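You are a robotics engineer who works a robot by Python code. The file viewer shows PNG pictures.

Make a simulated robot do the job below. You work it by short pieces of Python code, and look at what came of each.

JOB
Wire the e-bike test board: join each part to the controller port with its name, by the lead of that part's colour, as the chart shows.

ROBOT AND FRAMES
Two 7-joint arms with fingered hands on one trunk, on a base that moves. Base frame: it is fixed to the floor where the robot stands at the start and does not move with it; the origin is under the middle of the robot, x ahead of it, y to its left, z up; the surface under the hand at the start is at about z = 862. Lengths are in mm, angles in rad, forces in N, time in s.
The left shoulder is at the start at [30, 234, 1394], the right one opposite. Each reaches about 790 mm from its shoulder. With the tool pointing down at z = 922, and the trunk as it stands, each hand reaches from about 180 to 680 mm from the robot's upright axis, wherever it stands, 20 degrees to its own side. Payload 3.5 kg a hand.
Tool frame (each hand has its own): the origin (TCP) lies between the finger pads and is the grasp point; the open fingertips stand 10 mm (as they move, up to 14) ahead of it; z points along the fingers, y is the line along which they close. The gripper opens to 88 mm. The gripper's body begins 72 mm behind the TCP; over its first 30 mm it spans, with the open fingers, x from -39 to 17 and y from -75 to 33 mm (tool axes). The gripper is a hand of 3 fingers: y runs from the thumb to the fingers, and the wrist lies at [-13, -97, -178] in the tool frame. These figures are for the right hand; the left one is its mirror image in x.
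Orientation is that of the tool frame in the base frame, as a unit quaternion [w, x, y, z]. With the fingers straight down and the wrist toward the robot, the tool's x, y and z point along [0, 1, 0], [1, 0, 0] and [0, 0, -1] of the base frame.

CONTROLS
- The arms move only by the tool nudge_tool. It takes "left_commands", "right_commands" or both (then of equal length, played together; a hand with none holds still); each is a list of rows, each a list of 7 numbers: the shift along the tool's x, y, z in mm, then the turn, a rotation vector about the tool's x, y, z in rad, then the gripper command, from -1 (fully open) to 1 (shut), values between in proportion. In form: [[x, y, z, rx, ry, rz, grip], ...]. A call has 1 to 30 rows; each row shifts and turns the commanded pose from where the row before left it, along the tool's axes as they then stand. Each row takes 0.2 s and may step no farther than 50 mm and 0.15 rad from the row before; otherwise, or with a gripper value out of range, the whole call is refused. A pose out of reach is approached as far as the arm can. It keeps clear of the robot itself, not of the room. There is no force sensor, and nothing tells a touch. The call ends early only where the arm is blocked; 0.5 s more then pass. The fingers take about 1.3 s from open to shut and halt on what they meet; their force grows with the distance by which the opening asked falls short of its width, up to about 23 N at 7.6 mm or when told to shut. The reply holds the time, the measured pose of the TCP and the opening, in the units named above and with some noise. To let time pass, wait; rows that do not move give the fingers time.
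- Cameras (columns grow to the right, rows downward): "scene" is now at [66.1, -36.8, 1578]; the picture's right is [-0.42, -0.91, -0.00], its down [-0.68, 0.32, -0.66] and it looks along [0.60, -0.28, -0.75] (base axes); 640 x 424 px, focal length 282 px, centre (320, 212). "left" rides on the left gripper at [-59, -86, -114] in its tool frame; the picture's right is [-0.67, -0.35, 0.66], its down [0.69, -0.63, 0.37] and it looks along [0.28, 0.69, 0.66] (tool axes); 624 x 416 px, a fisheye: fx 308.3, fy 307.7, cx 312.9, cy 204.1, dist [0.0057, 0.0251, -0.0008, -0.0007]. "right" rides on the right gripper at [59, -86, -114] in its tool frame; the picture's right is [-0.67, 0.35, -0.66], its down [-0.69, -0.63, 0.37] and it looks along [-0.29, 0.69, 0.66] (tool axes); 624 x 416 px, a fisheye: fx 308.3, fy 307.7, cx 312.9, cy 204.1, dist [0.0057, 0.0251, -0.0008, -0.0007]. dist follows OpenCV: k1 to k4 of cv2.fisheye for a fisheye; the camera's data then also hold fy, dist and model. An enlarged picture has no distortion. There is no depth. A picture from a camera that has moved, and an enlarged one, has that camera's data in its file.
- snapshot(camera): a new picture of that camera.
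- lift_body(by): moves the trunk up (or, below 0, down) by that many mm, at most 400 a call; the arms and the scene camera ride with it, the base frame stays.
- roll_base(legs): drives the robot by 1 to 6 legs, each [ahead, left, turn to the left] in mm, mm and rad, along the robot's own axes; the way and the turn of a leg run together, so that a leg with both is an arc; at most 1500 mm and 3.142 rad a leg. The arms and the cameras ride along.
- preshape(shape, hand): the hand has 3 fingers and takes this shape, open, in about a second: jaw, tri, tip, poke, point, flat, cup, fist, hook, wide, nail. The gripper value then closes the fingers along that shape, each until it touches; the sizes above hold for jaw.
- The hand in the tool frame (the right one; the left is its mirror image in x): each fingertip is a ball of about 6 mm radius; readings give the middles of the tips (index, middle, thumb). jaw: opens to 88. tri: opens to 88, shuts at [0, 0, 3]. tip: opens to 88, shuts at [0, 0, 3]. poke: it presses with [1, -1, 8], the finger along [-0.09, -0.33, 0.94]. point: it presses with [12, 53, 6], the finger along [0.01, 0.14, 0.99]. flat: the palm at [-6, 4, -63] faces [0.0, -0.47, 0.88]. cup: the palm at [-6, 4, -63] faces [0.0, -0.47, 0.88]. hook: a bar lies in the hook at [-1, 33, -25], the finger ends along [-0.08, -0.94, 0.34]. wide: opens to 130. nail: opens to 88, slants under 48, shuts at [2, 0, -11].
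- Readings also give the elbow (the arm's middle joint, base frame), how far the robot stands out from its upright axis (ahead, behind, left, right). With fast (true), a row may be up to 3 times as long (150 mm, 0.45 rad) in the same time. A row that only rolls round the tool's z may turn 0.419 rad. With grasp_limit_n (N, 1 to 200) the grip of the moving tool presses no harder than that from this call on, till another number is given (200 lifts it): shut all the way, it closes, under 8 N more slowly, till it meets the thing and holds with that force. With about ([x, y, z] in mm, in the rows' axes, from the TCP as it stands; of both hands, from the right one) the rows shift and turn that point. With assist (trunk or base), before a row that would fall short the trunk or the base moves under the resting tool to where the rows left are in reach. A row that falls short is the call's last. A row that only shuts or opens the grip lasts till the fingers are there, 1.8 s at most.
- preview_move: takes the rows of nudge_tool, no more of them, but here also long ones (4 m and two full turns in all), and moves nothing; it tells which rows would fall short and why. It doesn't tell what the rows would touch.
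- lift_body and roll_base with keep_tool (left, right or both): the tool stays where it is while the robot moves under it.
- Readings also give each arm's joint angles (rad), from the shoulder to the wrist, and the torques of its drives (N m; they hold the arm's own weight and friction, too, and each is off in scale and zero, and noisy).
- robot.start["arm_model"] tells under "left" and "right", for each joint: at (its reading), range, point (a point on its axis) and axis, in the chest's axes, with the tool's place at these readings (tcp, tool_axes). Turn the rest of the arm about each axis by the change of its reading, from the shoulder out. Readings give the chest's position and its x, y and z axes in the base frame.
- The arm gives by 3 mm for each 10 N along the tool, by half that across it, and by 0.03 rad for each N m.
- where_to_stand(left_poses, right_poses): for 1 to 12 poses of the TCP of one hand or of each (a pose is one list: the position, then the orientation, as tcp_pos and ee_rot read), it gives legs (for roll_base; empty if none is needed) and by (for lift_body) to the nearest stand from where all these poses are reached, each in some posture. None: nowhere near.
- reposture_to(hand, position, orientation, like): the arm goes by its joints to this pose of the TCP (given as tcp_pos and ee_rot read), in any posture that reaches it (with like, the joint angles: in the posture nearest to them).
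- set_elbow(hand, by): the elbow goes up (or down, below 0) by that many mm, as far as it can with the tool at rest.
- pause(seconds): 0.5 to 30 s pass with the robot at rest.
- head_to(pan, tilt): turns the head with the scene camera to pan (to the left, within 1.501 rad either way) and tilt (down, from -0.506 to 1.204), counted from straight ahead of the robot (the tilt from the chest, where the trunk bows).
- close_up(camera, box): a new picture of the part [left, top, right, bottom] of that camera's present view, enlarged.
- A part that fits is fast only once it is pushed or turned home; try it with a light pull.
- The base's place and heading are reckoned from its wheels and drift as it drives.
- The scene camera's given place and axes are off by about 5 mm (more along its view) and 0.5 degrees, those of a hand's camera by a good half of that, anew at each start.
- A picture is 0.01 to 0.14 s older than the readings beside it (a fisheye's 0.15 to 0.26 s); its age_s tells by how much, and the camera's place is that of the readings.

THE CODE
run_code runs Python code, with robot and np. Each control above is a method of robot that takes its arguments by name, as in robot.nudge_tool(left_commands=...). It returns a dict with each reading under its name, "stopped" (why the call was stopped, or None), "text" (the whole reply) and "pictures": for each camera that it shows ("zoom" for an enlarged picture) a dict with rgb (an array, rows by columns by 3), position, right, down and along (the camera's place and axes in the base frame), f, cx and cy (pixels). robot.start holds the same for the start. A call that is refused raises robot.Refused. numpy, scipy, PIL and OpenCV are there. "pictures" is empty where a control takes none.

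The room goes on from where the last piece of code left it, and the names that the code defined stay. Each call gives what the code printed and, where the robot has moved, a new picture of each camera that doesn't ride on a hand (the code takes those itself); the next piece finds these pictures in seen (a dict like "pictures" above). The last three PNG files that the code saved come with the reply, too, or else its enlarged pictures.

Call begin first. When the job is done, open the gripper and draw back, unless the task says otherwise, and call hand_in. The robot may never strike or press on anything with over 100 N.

Request:
begin()

```text
The code runs in /workdir/runs/start0.
time_s: 0.0
left_tcp_pos: [489.1, -38.0, 1201.2]
left_ee_rot: [-0.001, 0.707, 0.707, 0.0]
left_grip_width: 87.5
left_shape: jaw
left_fingertips: [[-4.9, 50.0, 1.4], [9.2, 49.8, 2.9], [0.1, -50.1, 0.4]]
left_joint angles: [1.689, 0.499, -1.504, 1.642, 1.532, -1.58, 2.075]
left_joint torques: [15.33, 4.36, 5.41, -1.82, -0.21, -0.37, 0.28]
left_elbow: [328.4, 252.8, 1437.3]
right_tcp_pos: [341.0, -380.5, 1138.7]
right_ee_rot: [-0.001, 0.708, 0.707, 0.0]
right_grip_width: 87.3
right_shape: jaw
right_fingertips: [[5.4, 49.1, 1.7], [-8.7, 49.8, 2.6], [-0.1, -50.3, 1.5]]
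right_joint angles: [-0.412, 1.866, 0.033, 2.313, 1.089, -0.789, 1.328]
right_joint torques: [3.92, 5.92, 3.59, -0.35, -0.17, 0.16, 0.03]
right_elbow: [28.7, -531.2, 1453.6]
trunk travel left (down, up): [-446.0, 9.0]
robot x, y, heading: [-0.3, -2.6, 0.003]
stands out: [553.0, 230.0, 316.0, 607.0]
chest position: [-28.4, -2.0, 1371.4]
chest axes: [[1.0, 0.0, -0.0021], [0.0, 1.0, 0.0016], [0.0021, -0.0016, 1.0]]
head pan, tilt: [-0.438, 0.843]
at 0 s; pictures: scene
```

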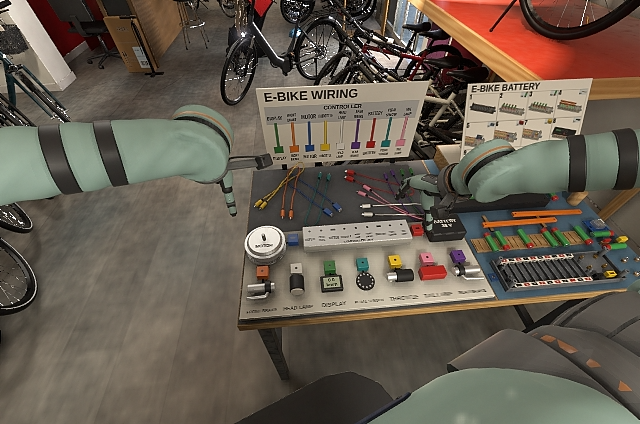

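```python
import numpy as np
from PIL import Image
print(robot.start.keys())
print({k:v for k,v in robot.start['pictures']['scene'].items() if k!='rgb'})
print(robot.start['arm_model'])
def sv(p,name):
    Image.fromarray(p['rgb']).save(name)
r=robot.close_up(camera='scene',box=[250,80,430,175]); sv(r['pictures']['zoom'],'a.png'); print(r['pictures']['zoom']['rgb'].shape)
r=robot.close_up(camera='scene',box=[235,155,475,245]); sv(r['pictures']['zoom'],'b.png')
r=robot.close_up(camera='scene',box=[235,205,505,325]); sv(r['pictures']['zoom'],'c.png')
print({k:v for k,v in r['pictures']['zoom'].items() if k!='rgb'})
```

```text
dict_keys(['stopped', 'text', 'time_s', 'left_tcp_pos', 'left_ee_rot', 'left_grip_width', 'left_shape', 'left_fingertips', 'left_joint angles', 'left_joint torques', 'left_elbow', 'right_tcp_pos', 'right_ee_rot', 'right_grip_width', 'right_shape', 'right_fingertips', 'right_joint angles', 'right_joint torques', 'right_elbow', 'trunk travel left (down, up)', 'robot x, y, heading', 'stands out', 'chest position', 'chest axes', 'head pan, tilt', 'pictures', 'arm_model'])
{'position': array([  66.1,  -36.8, 1578. ]), 'right': array([-4.240e-01, -9.057e-01, -5.000e-04]), 'down': array([-0.6776,  0.3177, -0.6632]), 'along': array([ 0.6008, -0.2809, -0.7484]), 'f': 282.1, 'cx': 320.0, 'cy': 212.0, 'age_s': 0.096}
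{'left': {'at': [1.69, 0.49864, -1.50535, 1.64235, 1.53222, -1.57917, 2.07589], 'range': [[-1.15192, 2.96706], [-0.40143, 2.56563], [-2.56563, 2.56563], [0.03491, 2.51327], [-2.86234, 2.86234], [-2.86234, 2.86234], [-3.00197, 3.00197]], 'point': [[37.8, 175.2, 0.9], [57.5, 236.0, 22.1], [145.4, 250.0, 37.6], [356.0, 254.8, 67.8], [395.2, 168.6, 52.6], [418.1, -19.9, 10.9], [451.4, -20.0, -32.9]], 'axis': [[0.0005, -0.9558, -0.294], [-0.1204, -0.2919, 0.9488], [-0.9731, -0.1544, -0.171], [0.133, 0.2295, -0.9642], [-0.118, 0.9696, 0.2145], [-0.9061, 0.4188, -0.0599], [-0.6039, 0.0017, 0.797]], 'slides': [False, False, False, False, False, False, False], 'tcp': [515.5, -33.0, -166.6], 'tool_axes': [[-0.0001, 1.0, -0.0022], [1.0, 0.0001, 0.0027], [0.0027, -0.0022, -1.0]]}, 'right': {'at': [-0.41277, 1.86506, 0.03229, 2.31274, 1.08943, -0.78906, 1.32854], 'range': [[-1.15192, 2.96706], [-0.40143, 2.56563], [-2.56563, 2.56563], [0.03491, 2.51327], [-2.86234, 2.86234], [-2.86234, 2.86234], [-3.00197, 3.00197]], 'point': [[37.8, -170.8, 1.5], [29.8, -237.7, 3.2], [29.5, -324.1, 29.5], [55.8, -528.9, 80.9], [136.7, -499.8, 38.4], [270.2, -389.9, -50.6], [303.4, -390.1, -94.4]], 'axis': [[-0.0005, -0.9549, 0.297], [-0.9166, 0.1192, 0.3815], [-0.0028, -0.9564, 0.292], [0.3699, 0.2703, 0.8889], [0.6867, 0.5649, -0.4576], [0.9721, -0.2075, 0.1096], [0.604, -0.0018, -0.797]], 'slides': [False, False, False, False, False, False, False], 'tcp': [367.5, -377.7, -228.2], 'tool_axes': [[0.0001, 1.0, -0.0023], [1.0, -0.0001, 0.0028], [0.0028, -0.0023, -1.0]]}}
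(424, 640, 3)
{'position': array([  66.1,  -36.8, 1578. ]), 'right': array([-4.240e-01, -9.057e-01, -5.000e-04]), 'down': array([-0.6776,  0.3177, -0.6632]), 'along': array([ 0.6008, -0.2809, -0.7484]), 'f': 668.8, 'cx': 201.5, 'cy': 86.4, 'age_s': 0.096}
at 0 s; pictures: a.png, b.png, c.png
```

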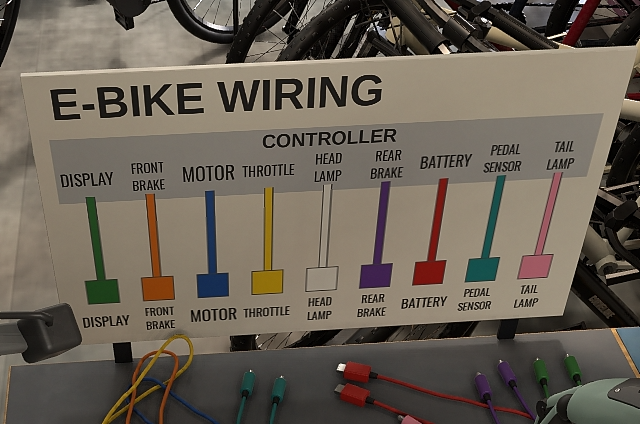

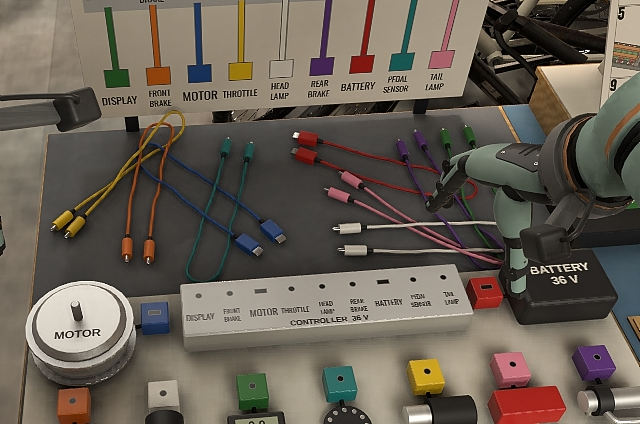

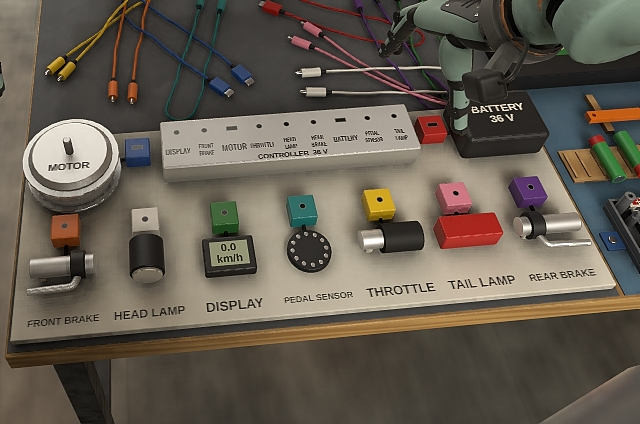

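```python
import cv2, time
from scipy.spatial.transform import Rotation as Ro
np.set_printoptions(precision=2,suppress=True,linewidth=160)
def ray(p,u,v):
    if p.get('model') is not None and 'dist' in p and p['dist'] is not None:
        K=np.array([[p['f'],0,p['cx']],[0,p.get('fy',p['f']),p['cy']],[0,0,1.]])
        x,y=cv2.fisheye.undistortPoints(np.array([[[u,v]]],float),K,np.array(p['dist'],float))[0,0]
    else:
        x=(u-p['cx'])/p['f']; y=(v-p['cy'])/p.get('fy',p['f'])
    d=x*np.array(p['right'])+y*np.array(p['down'])+np.array(p['along'])
    return np.array(p['position'],float),d/np.linalg.norm(d)
def onz(p,u,v,z):
    o,d=ray(p,u,v); return o+d*(z-o[2])/d[2]
def proj(p,P):
    P=np.atleast_2d(np.array(P,float))-np.array(p['position'])
    c=np.stack([P@p['right'],P@p['down'],P@p['along']],1)
    if p.get('model') is not None and 'dist' in p:
        r=np.hypot(c[:,0],c[:,1]); th=np.arctan2(r,c[:,2]); k=p['dist']
        td=th*(1+k[0]*th**2+k[1]*th**4+k[2]*th**6+k[3]*th**8)
        return np.stack([p['f']*td*c[:,0]/r+p['cx'],p.get('fy',p['f'])*td*c[:,1]/r+p['cy']],1)
    return np.stack([p['f']*c[:,0]/c[:,2]+p['cx'],p['f']*c[:,1]/c[:,2]+p['cy']],1)
def tri(rays):
    A=np.zeros((3,3));b=np.zeros(3)
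    for o,d in rays:
        M=np.eye(3)-np.outer(d,d);A+=M;b+=M@o
    X=np.linalg.solve(A,b)
    return X,[round(float(np.linalg.norm(np.cross(X-o,d))),2) for o,d in rays]
p=robot.start['pictures']['scene']
for n,uv,z in [('board FL',(240,320),862),('board FR',(495,298),862),('mat BL',(254,170),862),('mat BR',(434,160),862),('ctrl L',(308,237),890),('ctrl R',(401,229),890),('orange',(263,270),890),('purple',(458,255),890),('yellow plug',(258,205),866),('green plug',(410,172),866),('chart',(283,168),862),('chart',(393,163),862)]:
    print(n,onz(p,*uv,z))
s=robot.snapshot(camera='left'); sv(s['pictures']['left'],'a.png'); print({k:v for k,v in s['pictures']['left'].items() if k!='rgb'})
s=robot.snapshot(camera='right'); sv(s['pictures']['right'],'b.png')
print(s.keys())
```

```text
board FL [395.91  32.91 862.  ]
board FR [ 164.89 -598.44  862.  ]
mat BL [ 948.92 -165.    862.  ]
mat BR [ 699.8  -843.24  862.  ]
ctrl L [ 542.4 -219.4  890. ]
ctrl R [ 448.46 -492.1   890.  ]
orange [491.63 -62.14 890.  ]
purple [ 300.98 -583.75  890.  ]
yellow plug [ 757.64 -124.1   866.  ]
green plug [ 677.03 -705.7   866.  ]
chart [ 912.23 -271.8   862.  ]
chart [ 754.34 -681.71  862.  ]
{'position': array([ 404.3,  -95.1, 1315.5]), 'right': array([-0.35, -0.67, -0.66]), 'down': array([-0.63,  0.69, -0.36]), 'along': array([ 0.69,  0.29, -0.66]), 'f': 308.3, 'cx': 312.9, 'cy': 204.1, 'fy': 307.7, 'dist': array([ 0.01,  0.03, -0.  , -0.  ]), 'model': 'fisheye', 'age_s': 0.184}
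dict_keys(['stopped', 'text', 'taken', 'pictures'])
at 0 s; pictures: a.png, b.png
```

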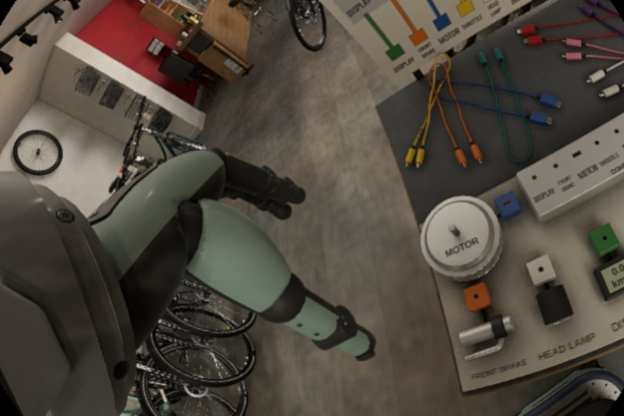

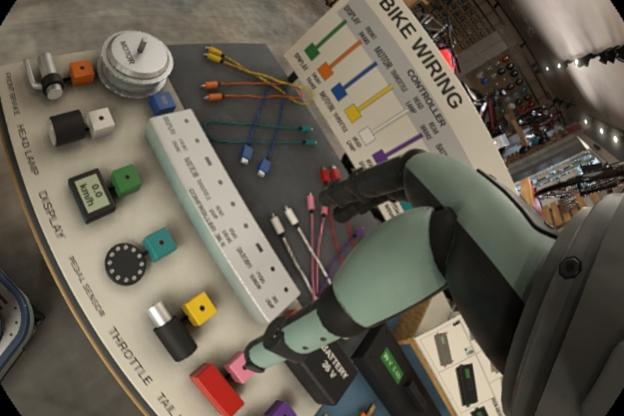

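```python
r=robot.close_up(camera='left',box=[390,40,580,180]); sv(r['pictures']['zoom'],'a.png')
r=robot.close_up(camera='right',box=[190,40,330,190]); sv(r['pictures']['zoom'],'b.png')
r=robot.head_to(pan=-0.35,tilt=1.2)
print(r['text'])
```

```text
time_s: 1.2
left_tcp_pos: [489.3, -38.3, 1201.1]
left_ee_rot: [-0.001, 0.707, 0.707, 0.0]
left_grip_width: 87.5
left_shape: jaw
left_fingertips: [[-4.9, 50.0, 1.4], [9.2, 49.8, 2.9], [0.1, -50.1, 0.4]]
left_joint angles: [1.689, 0.497, -1.504, 1.639, 1.534, -1.58, 2.073]
left_joint torques: [15.38, 4.69, 5.51, -1.68, -0.22, -0.36, 0.24]
left_elbow: [328.6, 253.7, 1437.2]
right_tcp_pos: [340.7, -380.7, 1138.7]
right_ee_rot: [-0.001, 0.708, 0.707, 0.0]
right_grip_width: 87.3
right_shape: jaw
right_fingertips: [[5.4, 49.1, 1.7], [-8.7, 49.8, 2.6], [-0.1, -50.3, 1.5]]
right_joint angles: [-0.429, 1.864, 0.049, 2.311, 1.093, -0.789, 1.325]
right_joint torques: [3.89, 5.89, 3.53, -0.37, -0.15, 0.17, 0.03]
right_elbow: [28.7, -531.2, 1453.6]
trunk travel left (down, up): [-446.0, 9.0]
robot x, y, heading: [-0.3, -2.6, 0.003]
stands out: [554.0, 230.0, 316.0, 607.0]
chest position: [-28.4, -2.0, 1371.4]
chest axes: [[1.0, 0.0, -0.0021], [0.0, 1.0, 0.0016], [0.0021, -0.0016, 1.0]]
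head pan, tilt: [-0.353, 1.201]
at 1 s; pictures: scene, a.png, b.png
```

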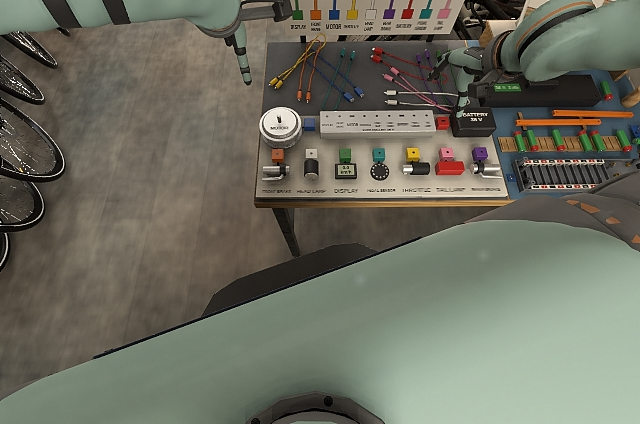

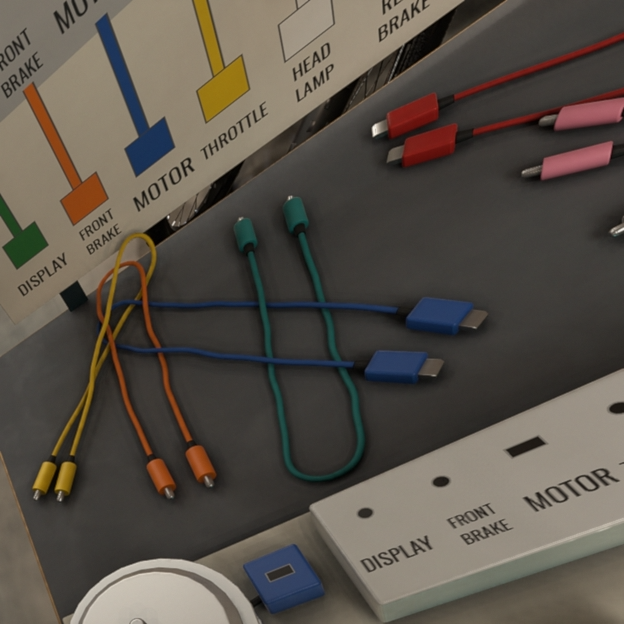

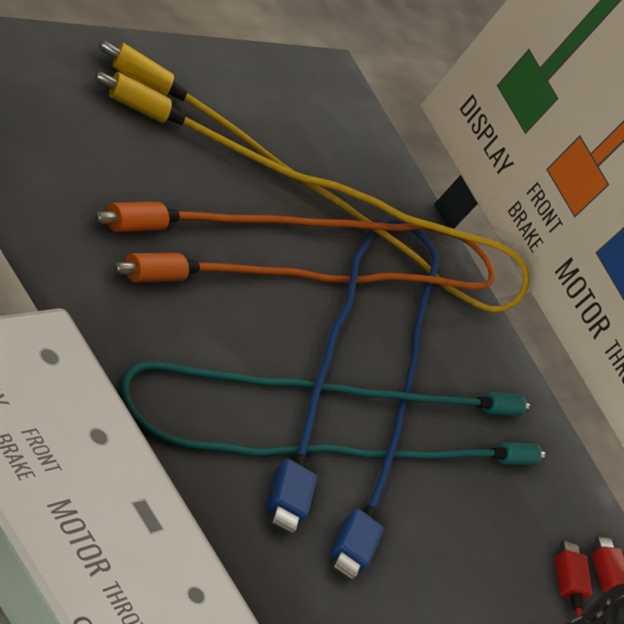

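```python
r=robot.roll_base(legs=[[0,0,-0.353],[0,-170,0]])
print(r['text'])
r=robot.head_to(pan=0,tilt=0.9)
```

```text
time_s: 4.5
left_tcp_pos: [388.4, -364.1, 1201.5]
left_ee_rot: [-0.002, 0.821, 0.571, 0.0]
left_grip_width: 87.6
left_shape: jaw
left_fingertips: [[-4.9, 50.0, 1.4], [9.2, 49.8, 2.9], [0.1, -50.1, 0.4]]
left_joint angles: [1.691, 0.499, -1.504, 1.642, 1.534, -1.58, 2.075]
left_joint torques: [14.85, 4.61, 5.54, -1.68, -0.26, -0.32, 0.25]
left_elbow: [337.6, -33.2, 1440.1]
right_tcp_pos: [128.5, -635.6, 1138.8]
right_ee_rot: [-0.002, 0.821, 0.571, 0.002]
right_grip_width: 87.4
right_shape: jaw
right_fingertips: [[5.4, 49.1, 1.7], [-8.7, 49.8, 2.6], [-0.1, -50.3, 1.5]]
right_joint angles: [-0.429, 1.864, 0.049, 2.313, 1.094, -0.791, 1.326]
right_joint torques: [4.14, 6.14, 3.52, -0.15, -0.19, 0.15, 0.02]
right_elbow: [-214.6, -662.3, 1447.3]
trunk travel left (down, up): [-446.0, 9.0]
robot x, y, heading: [-57.4, -155.5, -0.354]
stands out: [553.0, 265.0, 313.0, 610.0]
chest position: [-85.5, -151.2, 1371.2]
chest axes: [[0.9374, -0.3482, -0.0022], [0.3482, 0.9374, 0.0038], [0.0007, -0.0043, 1.0]]
head pan, tilt: [-0.353, 1.201]
at 6 s; pictures: scene
```

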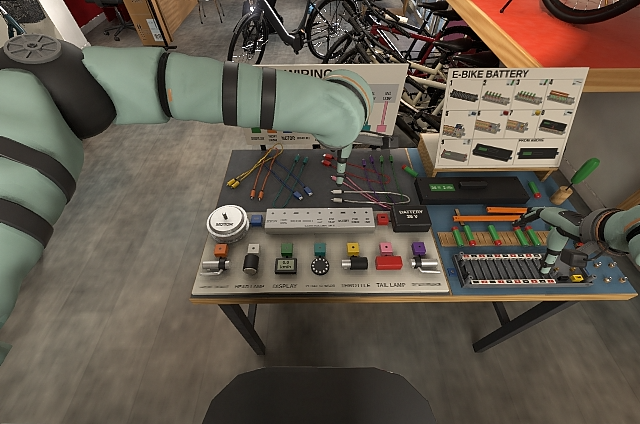

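```python
TH=-0.354; TO=np.array([-57.4,-155.5,0.])
RT=Ro.from_euler('z',TH).as_matrix()
def toT(p): return RT.T@(np.array(p,float)-TO)
def toB(p): return RT@np.array(p,float)+TO
def q2R(q): return Ro.from_quat([q[1],q[2],q[3],q[0]]).as_matrix()
def R2q(R):
    q=Ro.from_matrix(R).as_quat(); return [float(q[3]),float(q[0]),float(q[1]),float(q[2])]
def picT(p):
    q=dict(p); q['position']=toT(p['position'])
    for k in ('right','down','along'): q[k]=RT.T@np.array(p[k])
    return q
S={'last':r,'grip':{'left':-1.,'right':-1.},'cmd':{}}
def upd(r):
    if 'left_tcp_pos' in r: S['last']=r
    return r
def pose(h,r=None):
    r=r or S['last']; return toT(r[h+'_tcp_pos']),RT.T@q2R(r[h+'_ee_rot'])
def snap(c): return picT(robot.snapshot(camera=c)['pictures'][c])
def zoom(c,box): return picT(robot.close_up(camera=c,box=[int(round(b)) for b in box])['pictures']['zoom'])
z=zoom('scene',[215,135,425,215]); sv(z,'a.png')
print({k:v for k,v in z.items() if k!='rgb'})
l=snap('left'); sv(l,'b.png')
z=zoom('left',[300,100,450,250]); sv(z,'c.png')
print({k:v for k,v in z.items() if k!='rgb'}, z['rgb'].shape)
print({k:v for k,v in l.items() if k!='rgb'})
print(pose('left'),pose('right'))
```

```text
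{'position': array([  70.96,   -2.77, 1573.6 ]), 'right': array([-0., -1., -0.]), 'down': array([-0.78,  0.  , -0.62]), 'along': array([ 0.62,  0.  , -0.78]), 'f': 859.9, 'cx': 320.0, 'cy': 324.8, 'age_s': 0.113}
{'position': array([ 405.25,  -95.54, 1315.8 ]), 'right': array([-0.35, -0.67, -0.66]), 'down': array([-0.63,  0.69, -0.36]), 'along': array([ 0.69,  0.29, -0.66]), 'f': 1159.1, 'cx': 50.1, 'cy': 436.9, 'age_s': 0.168} (624, 624, 3)
{'position': array([ 405.25,  -95.54, 1315.8 ]), 'right': array([-0.35, -0.67, -0.66]), 'down': array([-0.63,  0.69, -0.36]), 'along': array([ 0.69,  0.29, -0.66]), 'f': 308.3, 'cx': 312.9, 'cy': 204.1, 'fy': 307.7, 'dist': array([ 0.01,  0.03, -0.  , -0.  ]), 'model': 'fisheye', 'age_s': 0.168}
(array([ 489.68,  -38.12, 1200.4 ]), array([[ 0.,  1., -0.],
       [ 1., -0., -0.],
       [-0., -0., -1.]])) (array([ 340.57, -381.81, 1139.5 ]), array([[ 0.,  1., -0.],
       [ 1., -0.,  0.],
       [ 0., -0., -1.]]))
at 6 s; pictures: a.png, b.png, c.png
```

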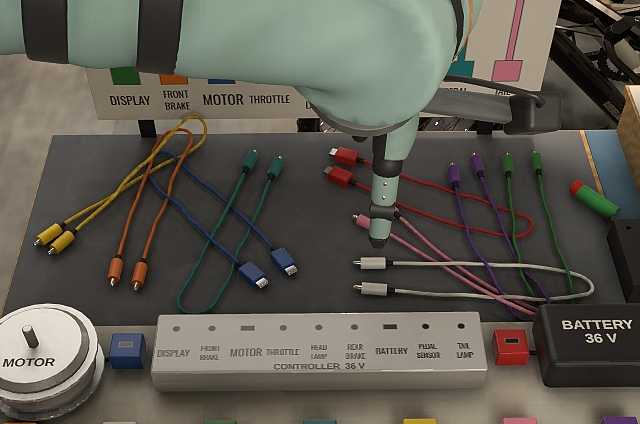

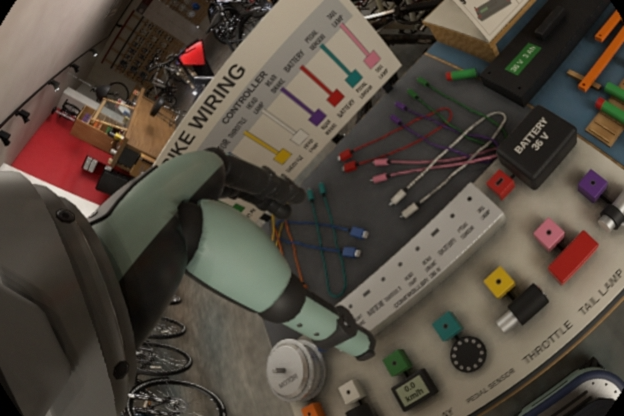

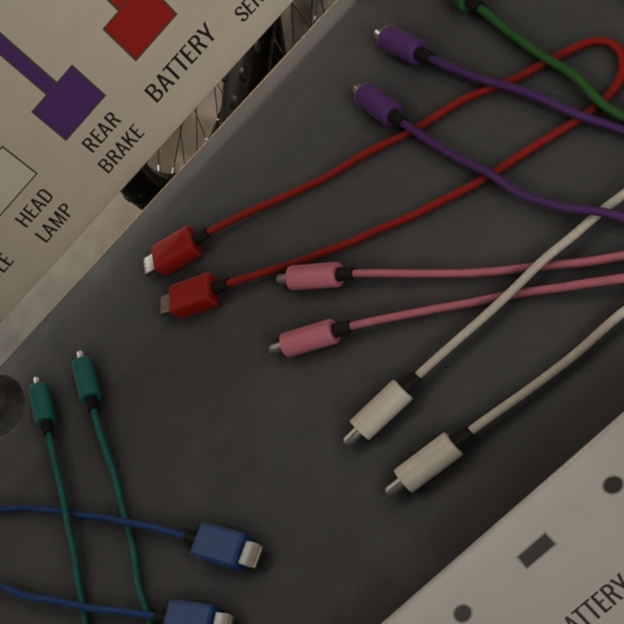

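```python
from scipy.optimize import least_squares
AM=robot.start['arm_model']
def chest(r=None):
    r=r or S['last']; A=np.array(r['chest axes']).T  # columns = axes?
    return toT(r['chest position']),RT.T@A
def fk(h,q,full=False):
    m=AM[h]; R=np.eye(3); t=np.zeros(3); pts=[]; axs=[]
    for i in range(7):
        a=np.array(m['axis'][i]); a=a/np.linalg.norm(a); p=np.array(m['point'][i])
        pts.append(R@p+t); axs.append(R@a)
        th=q[i]-m['at'][i]; K=np.array([[0,-a[2],a[1]],[a[2],0,-a[0]],[-a[1],a[0],0]])
        Ri=np.eye(3)+np.sin(th)*K+(1-np.cos(th))*K@K
        t=R@(p-Ri@p)+t; R=R@Ri
    P=R@np.array(m['tcp'])+t; Rt=R@np.array(m['tool_axes']).T
    return (P,Rt,np.array(pts),np.array(axs)) if full else (P,Rt)
for h in ('left','right'):
    cp,cR=chest(); P,Rt=fk(h,S['last'][h+'_joint angles']); print(cR@P+cp,pose(h)[0]); print(Ro.from_matrix((cR@Rt).T@pose(h)[1]).as_rotvec()*1000)
print(chest())
def mkrows(p0,R0,p1,R1,g,step,rstep,n=None):
    rv=Ro.from_matrix(R0.T@R1).as_rotvec()
    if n is None: n=max(1,int(np.ceil(np.linalg.norm(p1-p0)/step)),int(np.ceil(np.linalg.norm(rv)/rstep)))
    rows=[];R=R0.copy(); dR=Ro.from_rotvec(rv/n).as_matrix()
    for i in range(n):
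        d=R.T@((p1-p0)/n); rows.append([*map(float,d),*map(float,rv/n),float(g)]); R=R@dR
    return rows
def cmd(h):
    if h not in S['cmd']: S['cmd'][h]=pose(h)
    return S['cmd'][h]
def perr(h):
    p,R=pose(h); pc,Rc=cmd(h); return p-pc, Ro.from_matrix(R@Rc.T).as_rotvec()
def move(h,p=None,R=None,g=None,step=30,rstep=0.12,dp=None,quiet=False,**kw):
    p0,R0=cmd(h)
    if dp is not None: p=p0+np.array(dp,float)
    p=p0 if p is None else np.array(p,float); R=R0 if R is None else R
    if g is not None: S['grip'][h]=g
    rows=mkrows(p0,R0,p,R,S['grip'][h],step,rstep)
    for i in range(0,len(rows),30):
        r=upd(robot.nudge_tool(**{h+'_commands':rows[i:i+30]},**kw))
        if r['stopped']:
            print('STOPPED',r['stopped']); S['cmd'].pop(h,None); print(pose(h)[0]); return False
    S['cmd'][h]=(p,R)
    e,er=perr(h)
    if not quiet: print(h,'at',pose(h)[0],'err',e,'rerr(mrad)',(er*1000).round(0),'w',r[h+'_grip_width'])
    return True
def Rz(a): return Ro.from_euler('z',a,degrees=True).as_matrix()
def Ry(a): return Ro.from_euler('y',a,degrees=True).as_matrix()
def Rx(a): return Ro.from_euler('x',a,degrees=True).as_matrix()
RD=np.array([[0,1,0],[1,0,0],[0,0,-1.]])
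move('left',[420,130,1150],RD)
move('right',[420,-130,1150],RD)
r=upd(robot.head_to(pan=0,tilt=0.9)); print(r['text'])
```

```text
[ 488.35  -36.39 1204.65] [ 489.68  -38.12 1200.4 ]
[ 3.01  0.38 -1.08]
[ 339.7  -380.37 1142.31] [ 340.57 -381.81 1139.5 ]
[0.28 4.09 0.66]
(array([ -26.54,   -2.03, 1371.8 ]), array([[ 1.,  0.,  0.],
       [-0.,  1., -0.],
       [-0.,  0.,  1.]]))
left at [ 417.58  130.13 1153.2 ] err [-2.42  0.13  3.2 ] rerr(mrad) [-0.  3.  0.] w 87.6
right at [ 419.97 -130.19 1150.9 ] err [-0.03 -0.19  0.9 ] rerr(mrad) [ 1.  2. -1.] w 87.4
time_s: 12.1
left_tcp_pos: [380.7, -177.0, 1153.7]
left_ee_rot: [-0.001, 0.821, 0.571, 0.0]
left_grip_width: 87.6
left_shape: jaw
left_fingertips: [[-4.9, 50.0, 1.4], [9.2, 49.8, 2.9], [0.1, -50.1, 0.4]]
left_joint angles: [1.491, 1.033, -1.59, 2.239, 1.264, -1.52, 2.159]
left_joint torques: [12.95, 3.24, 4.91, -0.9, -0.22, -0.39, 0.24]
left_elbow: [341.4, 136.8, 1424.2]
right_tcp_pos: [291.2, -423.4, 1150.9]
right_ee_rot: [-0.002, 0.821, 0.571, 0.0]
right_grip_width: 87.4
right_shape: jaw
right_fingertips: [[5.4, 49.1, 1.7], [-8.7, 49.8, 2.6], [-0.1, -50.3, 1.5]]
right_joint angles: [0.853, 0.813, -0.859, 2.217, 1.325, -2.08, 1.967]
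right_joint torques: [8.72, 2.81, 3.8, 1.54, -0.32, -0.02, 0.01]
right_elbow: [25.7, -625.7, 1259.7]
trunk travel left (down, up): [-446.0, 9.0]
robot x, y, heading: [-57.4, -155.2, -0.354]
stands out: [483.0, 265.0, 484.0, 481.0]
chest position: [-82.1, -145.9, 1372.5]
chest axes: [[0.9375, -0.3481, -0.0025], [0.3481, 0.9375, 0.0], [0.0023, -0.0009, 1.0]]
head pan, tilt: [0.002, 0.899]
at 12 s; pictures: scene
```

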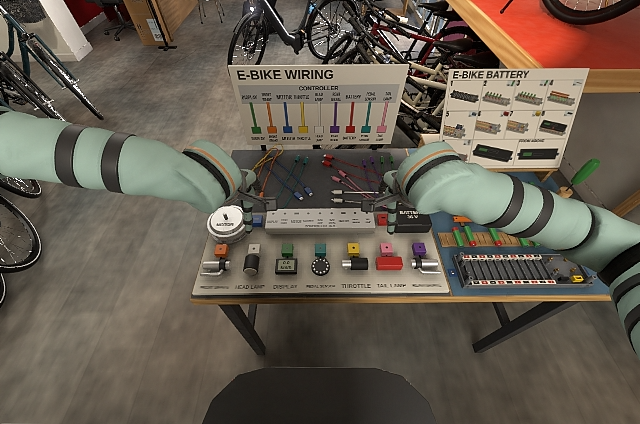

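```python
def gw(w): return float(np.clip(1-2*w/88.,-1,1))
def grip(h,g,**kw):
    S['grip'][h]=g
    r=upd(robot.nudge_tool(**{h+'_commands':[[0,0,0,0,0,0,float(g)]]},**kw))
    print(h,'width',r[h+'_grip_width'],'tips',r[h+'_fingertips'],r['stopped'] or ''); return r
def zoomat(c,P,half,pic=None):
    pic=pic or snap(c); u,v=proj(pic,P)[0]; H,W=pic['rgb'].shape[:2]
    hx=half*(1.5 if c=='scene' else 1)
    u=np.clip(u,hx,W-hx); v=np.clip(v,half,H-half)
    return zoom(c,[u-hx,v-half,u+hx,v+half])
for w in (50,30,20,13,0):
    grip('right',gw(w))
grip('right',gw(13))
sv(snap('left'),'a.png')
sv(zoomat('left',pose('right')[0]+[-20,0,60],110),'b.png')
sv(snap('right'),'c.png')
print(perr('left'),perr('right'))
```

```text
right width 49.5 tips [[5.3, 31.5, 3.9], [-9.1, 30.7, 2.9], [0.5, -30.6, 2.6]] 
right width 29.7 tips [[5.4, 20.8, 2.9], [-8.8, 20.7, 2.7], [-0.5, -21.0, 3.0]] 
right width 20.6 tips [[4.7, 14.2, 3.3], [-8.9, 16.4, 2.9], [0.1, -14.3, 3.0]] 
right width 11.9 tips [[5.4, 7.0, 1.6], [-8.7, 10.0, 2.2], [0.2, -6.5, 0.9]] 
right width 0.0 tips [[5.3, 2.1, 2.4], [-8.5, -0.2, 1.1], [-1.2, -0.3, 1.4]] 
right width 13.3 tips [[5.2, 12.0, 2.6], [-9.2, 11.6, 2.8], [0.2, -13.1, 2.0]] 
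(array([-1.52,  1.74,  3.7 ]), array([ 0.,  0., -0.])) (array([-0.15, -0.45,  0.9 ]), array([ 0.,  0., -0.]))
at 19 s; pictures: scene, a.png, b.png, c.png
```

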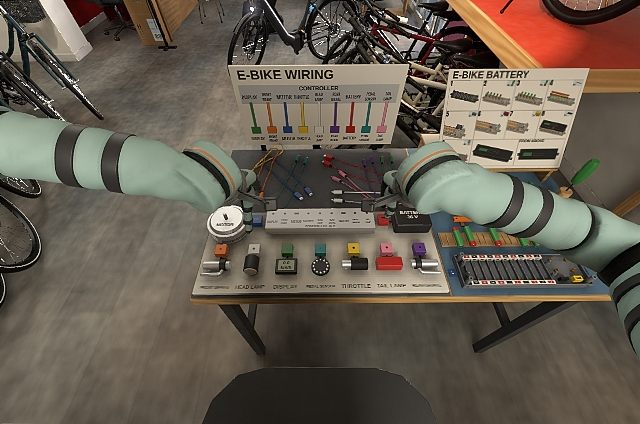

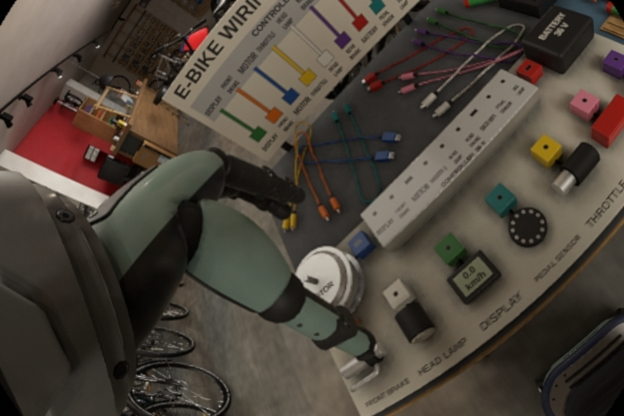

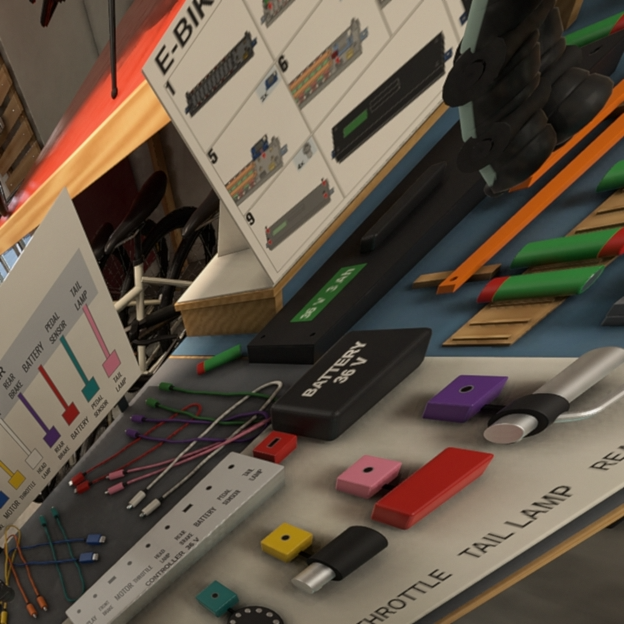

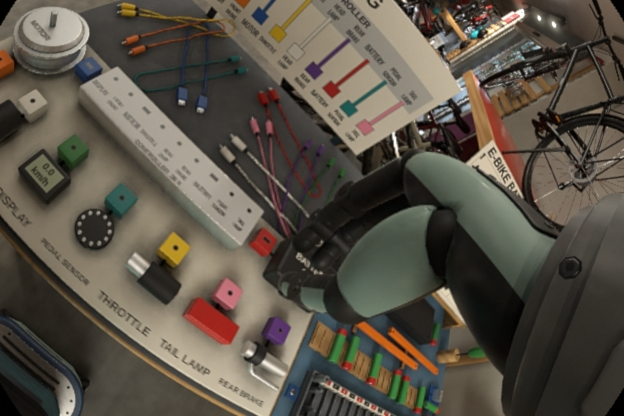

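```python
sc=snap('scene'); l=snap('left'); rr=snap('right')
for n,uv,z in [('legL',(263,353),0),('legR',(476,351),0),('edgeL',(191,297),862),('edgeR',(639,294),862),('base',(320,367),300),('base',(240,374),300),('base',(204,422),300),('base',(320,367),200),('base',(240,374),200),('base',(204,422),200)]:
    print(n,onz(sc,*uv,z))
z=zoom('scene',[170,280,500,424]); sv(z,'a.png')
for n,a,b,c in [('orange',(219,247),None,(3,60)),('white',(253,247),(397,289),(34,102)),('green',(287,247),(451,247),(75,148)),('teal',(320,246),(503,197),(122,198)),('yellow',(353,246),(547,149),(175,247)),('pink',(386,246),(586,103),(228,292)),('purple',(419,245),None,(278,328)),('blue',(256,219),(363,241),(89,66)),('red',(381,217),(531,68),(265,239))]:
    rs=[ray(sc,*a),ray(rr,*c)]+([ray(l,*b)] if b else [])
    print(n,*tri(rs))
print(robot.where_to_stand(right_poses=[[*toB([860,-240,870]),*R2q(RT@RD)]]))
```

```text
legL [399.89 290.37   0.  ]
legR [ 409.2  -799.12    0.  ]
edgeL [353.33 335.13 862.  ]
edgeR [ 361.37 -835.59  862.  ]
base [286.    -0.32 300.  ]
base [261.38 316.57 300.  ]
base [108.8  420.27 300.  ]
base [302.81  -0.32 200.  ]
base [276.25 341.44 200.  ]
base [111.71 453.27 200.  ]
orange [494.28 289.28 876.03] [1.33, 1.33]
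white [494.62 191.51 878.96] [0.55, 4.54, 5.09]
green [495.04  96.32 875.98] [1.94, 1.79, 2.14]
teal [495.13   0.63 878.05] [2.53, 2.65, 1.62]
yellow [501.75 -95.62 866.08] [3.08, 2.59, 1.68]
pink [ 502.02 -192.91  865.88] [2.79, 2.76, 1.58]
purple [ 493.41 -280.08  889.3 ] [1.0, 1.0]
blue [591.52 194.57 886.94] [2.72, 0.48, 2.76]
red [ 604.38 -192.46  877.08] [2.45, 2.57, 0.7]
{'stopped': None, 'text': 'legs: [[225.0, 0.0, 0.0]]\nby: -300.0', 'legs': [[225.0, 0.0, 0.0]], 'by': -300.0, 'pictures': {}}
at 19 s; pictures: scene, a.png
```

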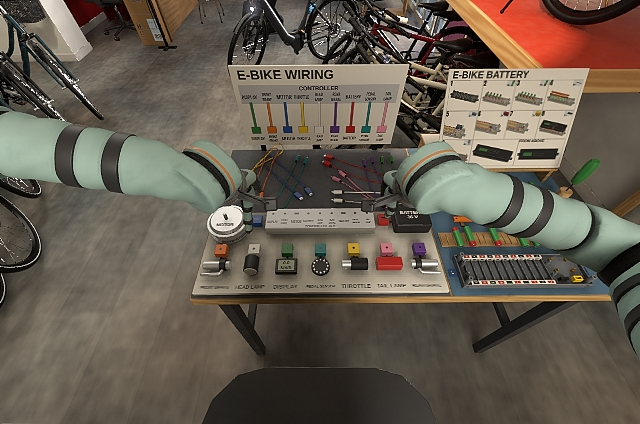

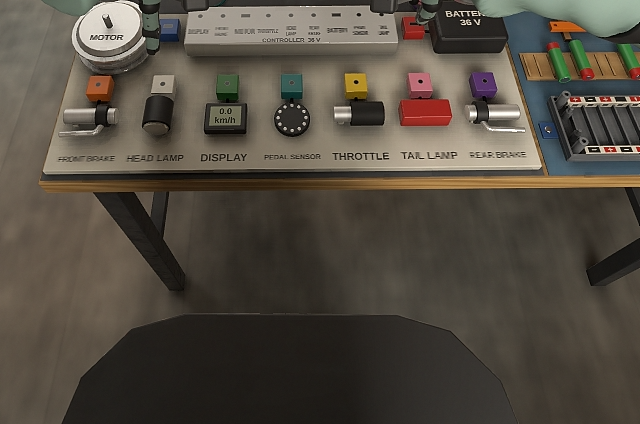

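```python
def camT(h,pic,r=None):
    p,R=pose(h,r); return R.T@(pic['position']-p), R.T@np.stack([pic['right'],pic['down'],pic['along']],1)
CAM={'left':camT('left',l),'right':camT('right',rr)}
print(CAM)
def ik(h,p,R,q0=None,ch=None,w0=2.0):
    cp,cR=ch or chest(); pt=cR.T@(np.array(p,float)-cp); Rt=cR.T@R
    rg=np.array(AM[h]['range']); q0=np.array(S['last'][h+'_joint angles'] if q0 is None else q0,float)
    q=np.clip(q0,rg[:,0]+.03,rg[:,1]-.03); lo=rg[:,0]+.03; hi=rg[:,1]-.03
    for it in range(60):
        P,Rr,pts,axs=fk(h,q,True)
        e=np.r_[pt-P,200*Ro.from_matrix(Rt@Rr.T).as_rotvec()]
        if np.linalg.norm(e)<0.3: break
        J=np.r_[np.cross(axs,P-pts).T,200*axs.T]
        n=np.linalg.norm(e); 
        if n>80: e=e*80/n
        act=np.ones(7,bool)
        for k in range(3):
            Ja=J*act; dq=Ja.T@np.linalg.solve(Ja@Ja.T+100*np.eye(6),e)
            bad=((q+dq<lo)&(dq<0)&(q<=lo+1e-6))|((q+dq>hi)&(dq>0)&(q>=hi-1e-6))
            if not bad.any(): break
            act&=~bad
        q=np.clip(q+dq,lo,hi)
    P,Rr,pts,axs=fk(h,q,True)
    e=np.linalg.norm(np.r_[pt-P,200*Ro.from_matrix(Rt@Rr.T).as_rotvec()])
    return q,e,(cR@pts.T).T+cp
def preview(h,wps,g=None):
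    p0,R0=cmd(h); rows=[]
    for p,R in wps:
        rows+=mkrows(p0,R0,np.array(p,float),R,S['grip'][h],1e4,10); p0,R0=np.array(p,float),R
    return robot.preview_move(**{h+'_commands':rows})
Rt=Ry(55)@RD
print(Rt@CAM['right'][1][:,2])
print(preview('right',[([420,-200,1120],Rt)])['text'])
Rt=Rz(90)@RD
print(preview('right',[([380,-200,1120],Rt)])['text'])
print(preview('right',[([380,-200,1120],Rt),([380,-200,1120],Rz(150)@RD)])['text'])
sv(zoom('right',[0,250,166,416]),'a.png')
```

```text
{'left': (array([ -58.04,  -85.05, -113.23]), array([[-0.67,  0.69,  0.28],
       [-0.35, -0.63,  0.69],
       [ 0.65,  0.37,  0.66]])), 'right': (array([  59.22,  -87.22, -113.38]), array([[-0.67, -0.69, -0.29],
       [ 0.35, -0.63,  0.7 ],
       [-0.66,  0.37,  0.66]]))}
[-0.14 -0.29 -0.95]
every row is in reach
right fingertips at the last pose, as now bent (base frame): [[271.0, -486.0, 1109.0], [267.0, -499.0, 1109.0], [257.0, -486.0, 1130.0]]
every row is in reach
right fingertips at the last pose, as now bent (base frame): [[228.0, -462.0, 1117.0], [241.0, -467.0, 1117.0], [224.0, -487.0, 1118.0]]
every row is in reach
right fingertips at the last pose, as now bent (base frame): [[217.0, -469.0, 1117.0], [227.0, -460.0, 1117.0], [236.0, -485.0, 1118.0]]
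at 19 s; pictures: scene, a.png
```

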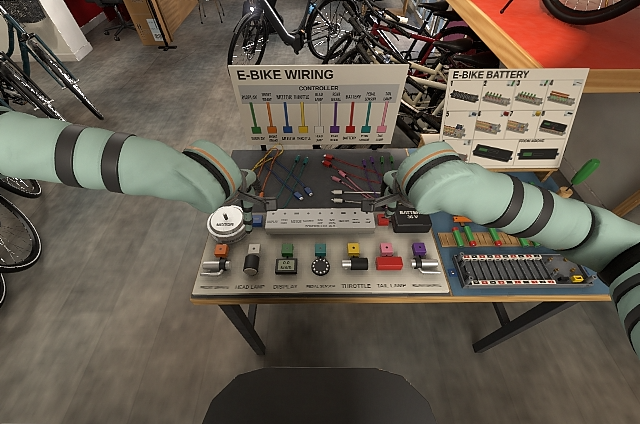

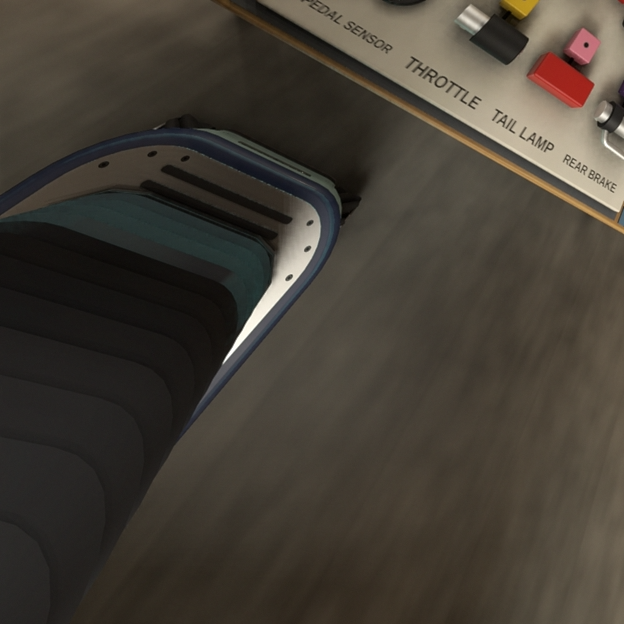

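```python
move('right',[300,-330,1150],Rz(100)@RD)
a=snap('right'); sv(a,'a.png'); print(a['position'],a['along'])
move('right',[400,-220,1150],Rz(100)@RD)
b=snap('right'); sv(b,'b.png'); print(b['position'],b['along'])
```

```text
right at [ 298.95 -331.21 1150.7 ] err [-1.05 -1.21  0.7 ] rerr(mrad) [-2. -1.  1.] w 13.4
[ 255.63 -424.29 1263.7 ] [ 0.16  0.73 -0.66]
right at [ 398.76 -219.05 1149.1 ] err [-1.24  0.95 -0.9 ] rerr(mrad) [-3.  3.  1.] w 13.4
[ 355.71 -313.43 1264.4 ] [ 0.16  0.73 -0.66]
at 25 s; pictures: scene, a.png, b.png
```

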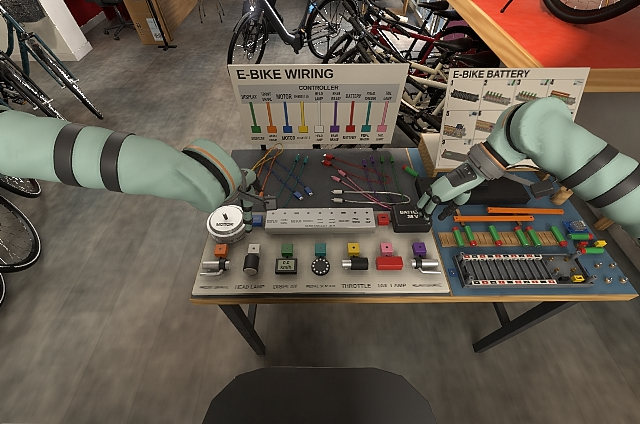

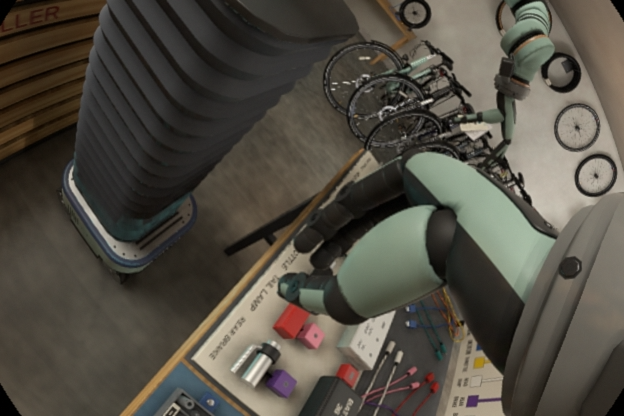

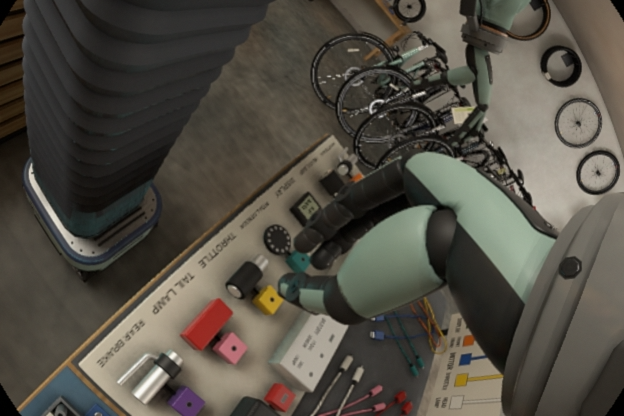

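```python
print(tri([ray(a,124,279),ray(b,83,277)]), onz(a,124,279,0), onz(b,83,277,0))
print(tri([ray(a,194,208),ray(b,160,200)]))
def ony(p,u,v,y):
    o,d=ray(p,u,v); return o+d*(y-o[1])/d[1]
for uv in [(185,195),(230,150),(270,108),(310,72),(357,30)]:
    print([ony(a,*uv,y) for y in (60,110)])
for uv in [(150,180),(180,130),(215,85),(250,35),(270,3)]:
    print([ony(b,*uv,y) for y in (60,110)])
print(onz(a,228,252,0),onz(a,240,243,0))
```

```text
(array([ 214.14, -185.51,  132.85]), [1.48, 1.48]) [ 208.02 -156.33    0.  ] [ 198.78 -171.59    0.  ]
(array([165.54, 214.25, 167.81]), [5.68, 5.68])
[array([140.99,  60.  , 430.48]), array([129.15, 110.  , 344.45])]
[array([150.87,  60.  , 722.06]), array([140.06, 110.  , 666.14])]
[array([149.11,  60.  , 890.74]), array([138.11, 110.  , 852.24])]
[array([ 151.85,   60.  , 1009.81]), array([141.13, 110.  , 983.59])]
[array([ 150.93,   60.  , 1124.24]), array([ 140.12,  110.  , 1109.84])]
[array([163.19,  60.  , 518.58]), array([137.41, 110.  , 418.72])]
[array([165.48,  60.  , 760.9 ]), array([140.01, 110.  , 693.48])]
[array([174.13,  60.  , 914.83]), array([149.82, 110.  , 868.02])]
[array([ 169.96,   60.  , 1030.92]), array([145.09, 110.  , 999.65])]
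[array([ 162.04,   60.  , 1089.16]), array([ 136.11,  110.  , 1065.69])]
[415.36 300.61   0.  ] [423.83 385.     0.  ]
at 25 s; pictures: none, as the robot has not moved
```

```python
z=zoom('scene',[255,140,405,215]); sv(z,'a.png')
def pickR(h,az,tilt):
    # az: azimuth (deg) of the plug's tip; fingers lean toward the tip by tilt
    a=np.array([np.cos(np.radians(az)),np.sin(np.radians(az)),0]); t=np.radians(tilt)
    zz=a*np.sin(t)+np.array([0,0,-np.cos(t)]); e=a*np.cos(t)+np.array([0,0,np.sin(t)])
    x=-e if h=='right' else e
    return np.stack([x,np.cross(zz,x),zz],1)
def insR(h,az,tilt):
    # az: azimuth of the fingers; fingers dip by tilt
    a=np.array([np.cos(np.radians(az)),np.sin(np.radians(az)),0]); t=np.radians(tilt)
    zz=a*np.cos(t)+np.array([0,0,-np.sin(t)]); e=-a*np.sin(t)+np.array([0,0,-np.cos(t)])
    x=-e if h=='right' else e
    return np.stack([x,np.cross(zz,x),zz],1)
def ikpath(h,wps,q0,ch,p0=None,R0=None):
    cp,cR=ch; P,Rr=fk(h,q0); p0=cR@P+cp; R0=cR@Rr; q=np.array(q0); worst=0
    for p,R in wps:
        rv=Ro.from_matrix(R0.T@R).as_rotvec(); n=int(max(2,np.linalg.norm(rv)/.15,np.linalg.norm(p-p0)/40))
        for i in range(1,n+1):
            q,e,pts=ik(h,p0+(np.array(p)-p0)*i/n,R0@Ro.from_rotvec(rv*i/n).as_matrix(),q,ch); worst=max(worst,e)
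        p0,R0=np.array(p,float),R
    return q,e,worst,pts
QH={'left':[1.491,1.033,-1.59,2.239,1.264,-1.52,2.159],'right':[0.853,0.813,-0.859,2.217,1.325,-2.08,1.967]}
tests=[('green',[855,-230,870],10),('teal',[850,70,870],-15),('red',[850,-30,870],60),('white',[690,-60,870],90),('blue',[700,50,870],-140),('orange',[680,225,870],172),('yellow',[715,310,870],145)]
for dz in (-100,-200,-300):
    cp,cR=chest(); ch=(cp+[150,0,dz],cR); print('dz',dz)
    for n,p,az in tests:
        out=[]
        for h in ('left','right'):
            q,e,w,pts=ikpath(h,[(np.array(p)+[0,0,60],pickR(h,az,25)),(np.array(p),pickR(h,az,25))],QH[h],ch)
            out.append(f'{h} e={e:.0f} elbowz={pts[3][2]:.0f} q4={q[3]:.2f}')
        print(n,out)
```

```text
dz -100
green ['left e=243 elbowz=1134 q4=0.58', 'right e=376 elbowz=1172 q4=0.06']
teal ['left e=255 elbowz=1164 q4=0.32', 'right e=110 elbowz=1239 q4=0.68']
red ['left e=124 elbowz=1196 q4=0.47', 'right e=427 elbowz=1316 q4=0.17']
white ['left e=12 elbowz=1162 q4=0.39', 'right e=140 elbowz=1138 q4=0.06']
blue ['left e=93 elbowz=1169 q4=0.08', 'right e=284 elbowz=1228 q4=0.16']
orange ['left e=31 elbowz=1174 q4=0.07', 'right e=170 elbowz=1198 q4=0.24']
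yellow ['left e=0 elbowz=1170 q4=0.43', 'right e=229 elbowz=1191 q4=0.18']
dz -200
green ['left e=296 elbowz=1056 q4=0.93', 'right e=269 elbowz=1121 q4=0.06']
teal ['left e=130 elbowz=1097 q4=0.06', 'right e=143 elbowz=1042 q4=0.91']
red ['left e=250 elbowz=1071 q4=0.06', 'right e=424 elbowz=1283 q4=0.06']
white ['left e=0 elbowz=1134 q4=0.75', 'right e=172 elbowz=1166 q4=1.24']
blue ['left e=91 elbowz=1111 q4=0.06', 'right e=105 elbowz=1106 q4=0.07']
orange ['left e=0 elbowz=1142 q4=0.58', 'right e=153 elbowz=1143 q4=0.22']
yellow ['left e=0 elbowz=1157 q4=0.92', 'right e=601 elbowz=1324 q4=0.46']
dz -300
green ['left e=199 elbowz=1019 q4=0.60', 'right e=152 elbowz=1110 q4=0.21']
teal ['left e=154 elbowz=1057 q4=0.23', 'right e=87 elbowz=1075 q4=0.31']
red ['left e=235 elbowz=1025 q4=0.06', 'right e=365 elbowz=1130 q4=0.06']
white ['left e=0 elbowz=1103 q4=0.95', 'right e=195 elbowz=1145 q4=1.51']
blue ['left e=152 elbowz=1072 q4=0.06', 'right e=66 elbowz=1043 q4=0.62']
orange ['left e=0 elbowz=1125 q4=0.82', 'right e=206 elbowz=1092 q4=0.06']
yellow ['left e=0 elbowz=1125 q4=1.08', 'right e=214 elbowz=1063 q4=0.06']
at 25 s; pictures: a.png
```

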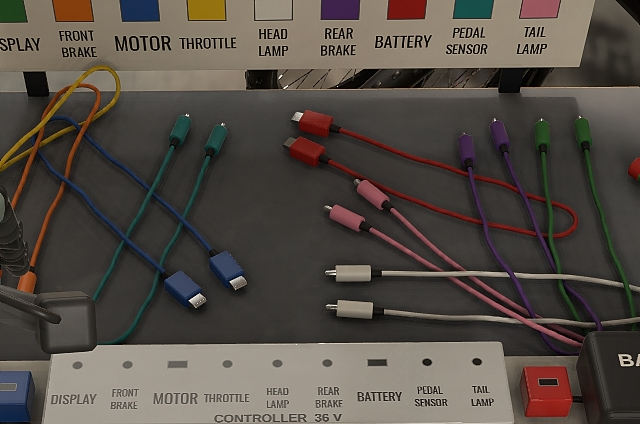

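```python
move('right',[400,-260,1150],Rz(100)@RD)
move('left',[420,260,1150],Rz(-30)@RD)
r=upd(robot.lift_body(by=-250,keep_tool='both')); print(r['text'])
print(chest(),pose('left')[0],pose('right')[0])
a=snap('right'); sv(a,'a.png')
```

```text
right at [ 398.17 -260.42 1150.4 ] err [-1.83 -0.42  0.4 ] rerr(mrad) [0. 0. 1.] w 13.4
left at [ 418.37  260.69 1153.3 ] err [-1.63  0.69  3.3 ] rerr(mrad) [ 3. -0.  1.] w 87.6
time_s: 30.7
left_tcp_pos: [424.5, -56.6, 1154.3]
left_ee_rot: [-0.001, 0.941, 0.339, 0.001]
left_grip_width: 87.6
left_shape: jaw
left_fingertips: [[-4.9, 50.0, 1.4], [9.2, 49.8, 2.9], [0.1, -50.1, 0.4]]
left_joint angles: [1.789, 1.745, -1.513, 2.222, 1.972, -1.047, 0.663]
left_joint torques: [8.56, 0.18, 4.81, -2.73, -0.01, 0.04, 0.22]
left_elbow: [234.1, 278.3, 1344.0]
right_tcp_pos: [226.1, -536.8, 1151.6]
right_ee_rot: [0.0, 0.089, 0.996, -0.001]
right_grip_width: 13.4
right_shape: jaw
right_fingertips: [[5.2, 12.0, 2.6], [-9.2, 11.6, 2.8], [0.2, -13.1, 2.0]]
right_joint angles: [1.002, 1.335, -0.513, 1.815, 2.794, -1.92, -0.333]
right_joint torques: [7.81, 4.81, 4.04, -0.37, 0.22, 0.33, 0.0]
right_elbow: [-43.4, -691.9, 1228.1]
right hand out of reach, approached as far as the arm can: row 1
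trunk travel left (down, up): [-298.0, 156.0]
robot x, y, heading: [-57.4, -155.2, -0.354]
stands out: [481.0, 265.0, 585.0, 570.0]
chest position: [-63.7, -152.5, 1222.8]
chest axes: [[0.9353, -0.3473, -0.0678], [0.3481, 0.9375, 0.0], [0.0636, -0.0236, 0.9977]]
head pan, tilt: [0.002, 0.899]
(array([  -6.95,    0.63, 1222.8 ]), array([[ 1.  ,  0.  ,  0.07],
       [-0.  ,  1.  , -0.  ],
       [-0.07,  0.  ,  1.  ]])) [ 417.74  259.82 1154.3 ] [ 398.1  -259.38 1151.6 ]
at 31 s; pictures: scene, a.png
```

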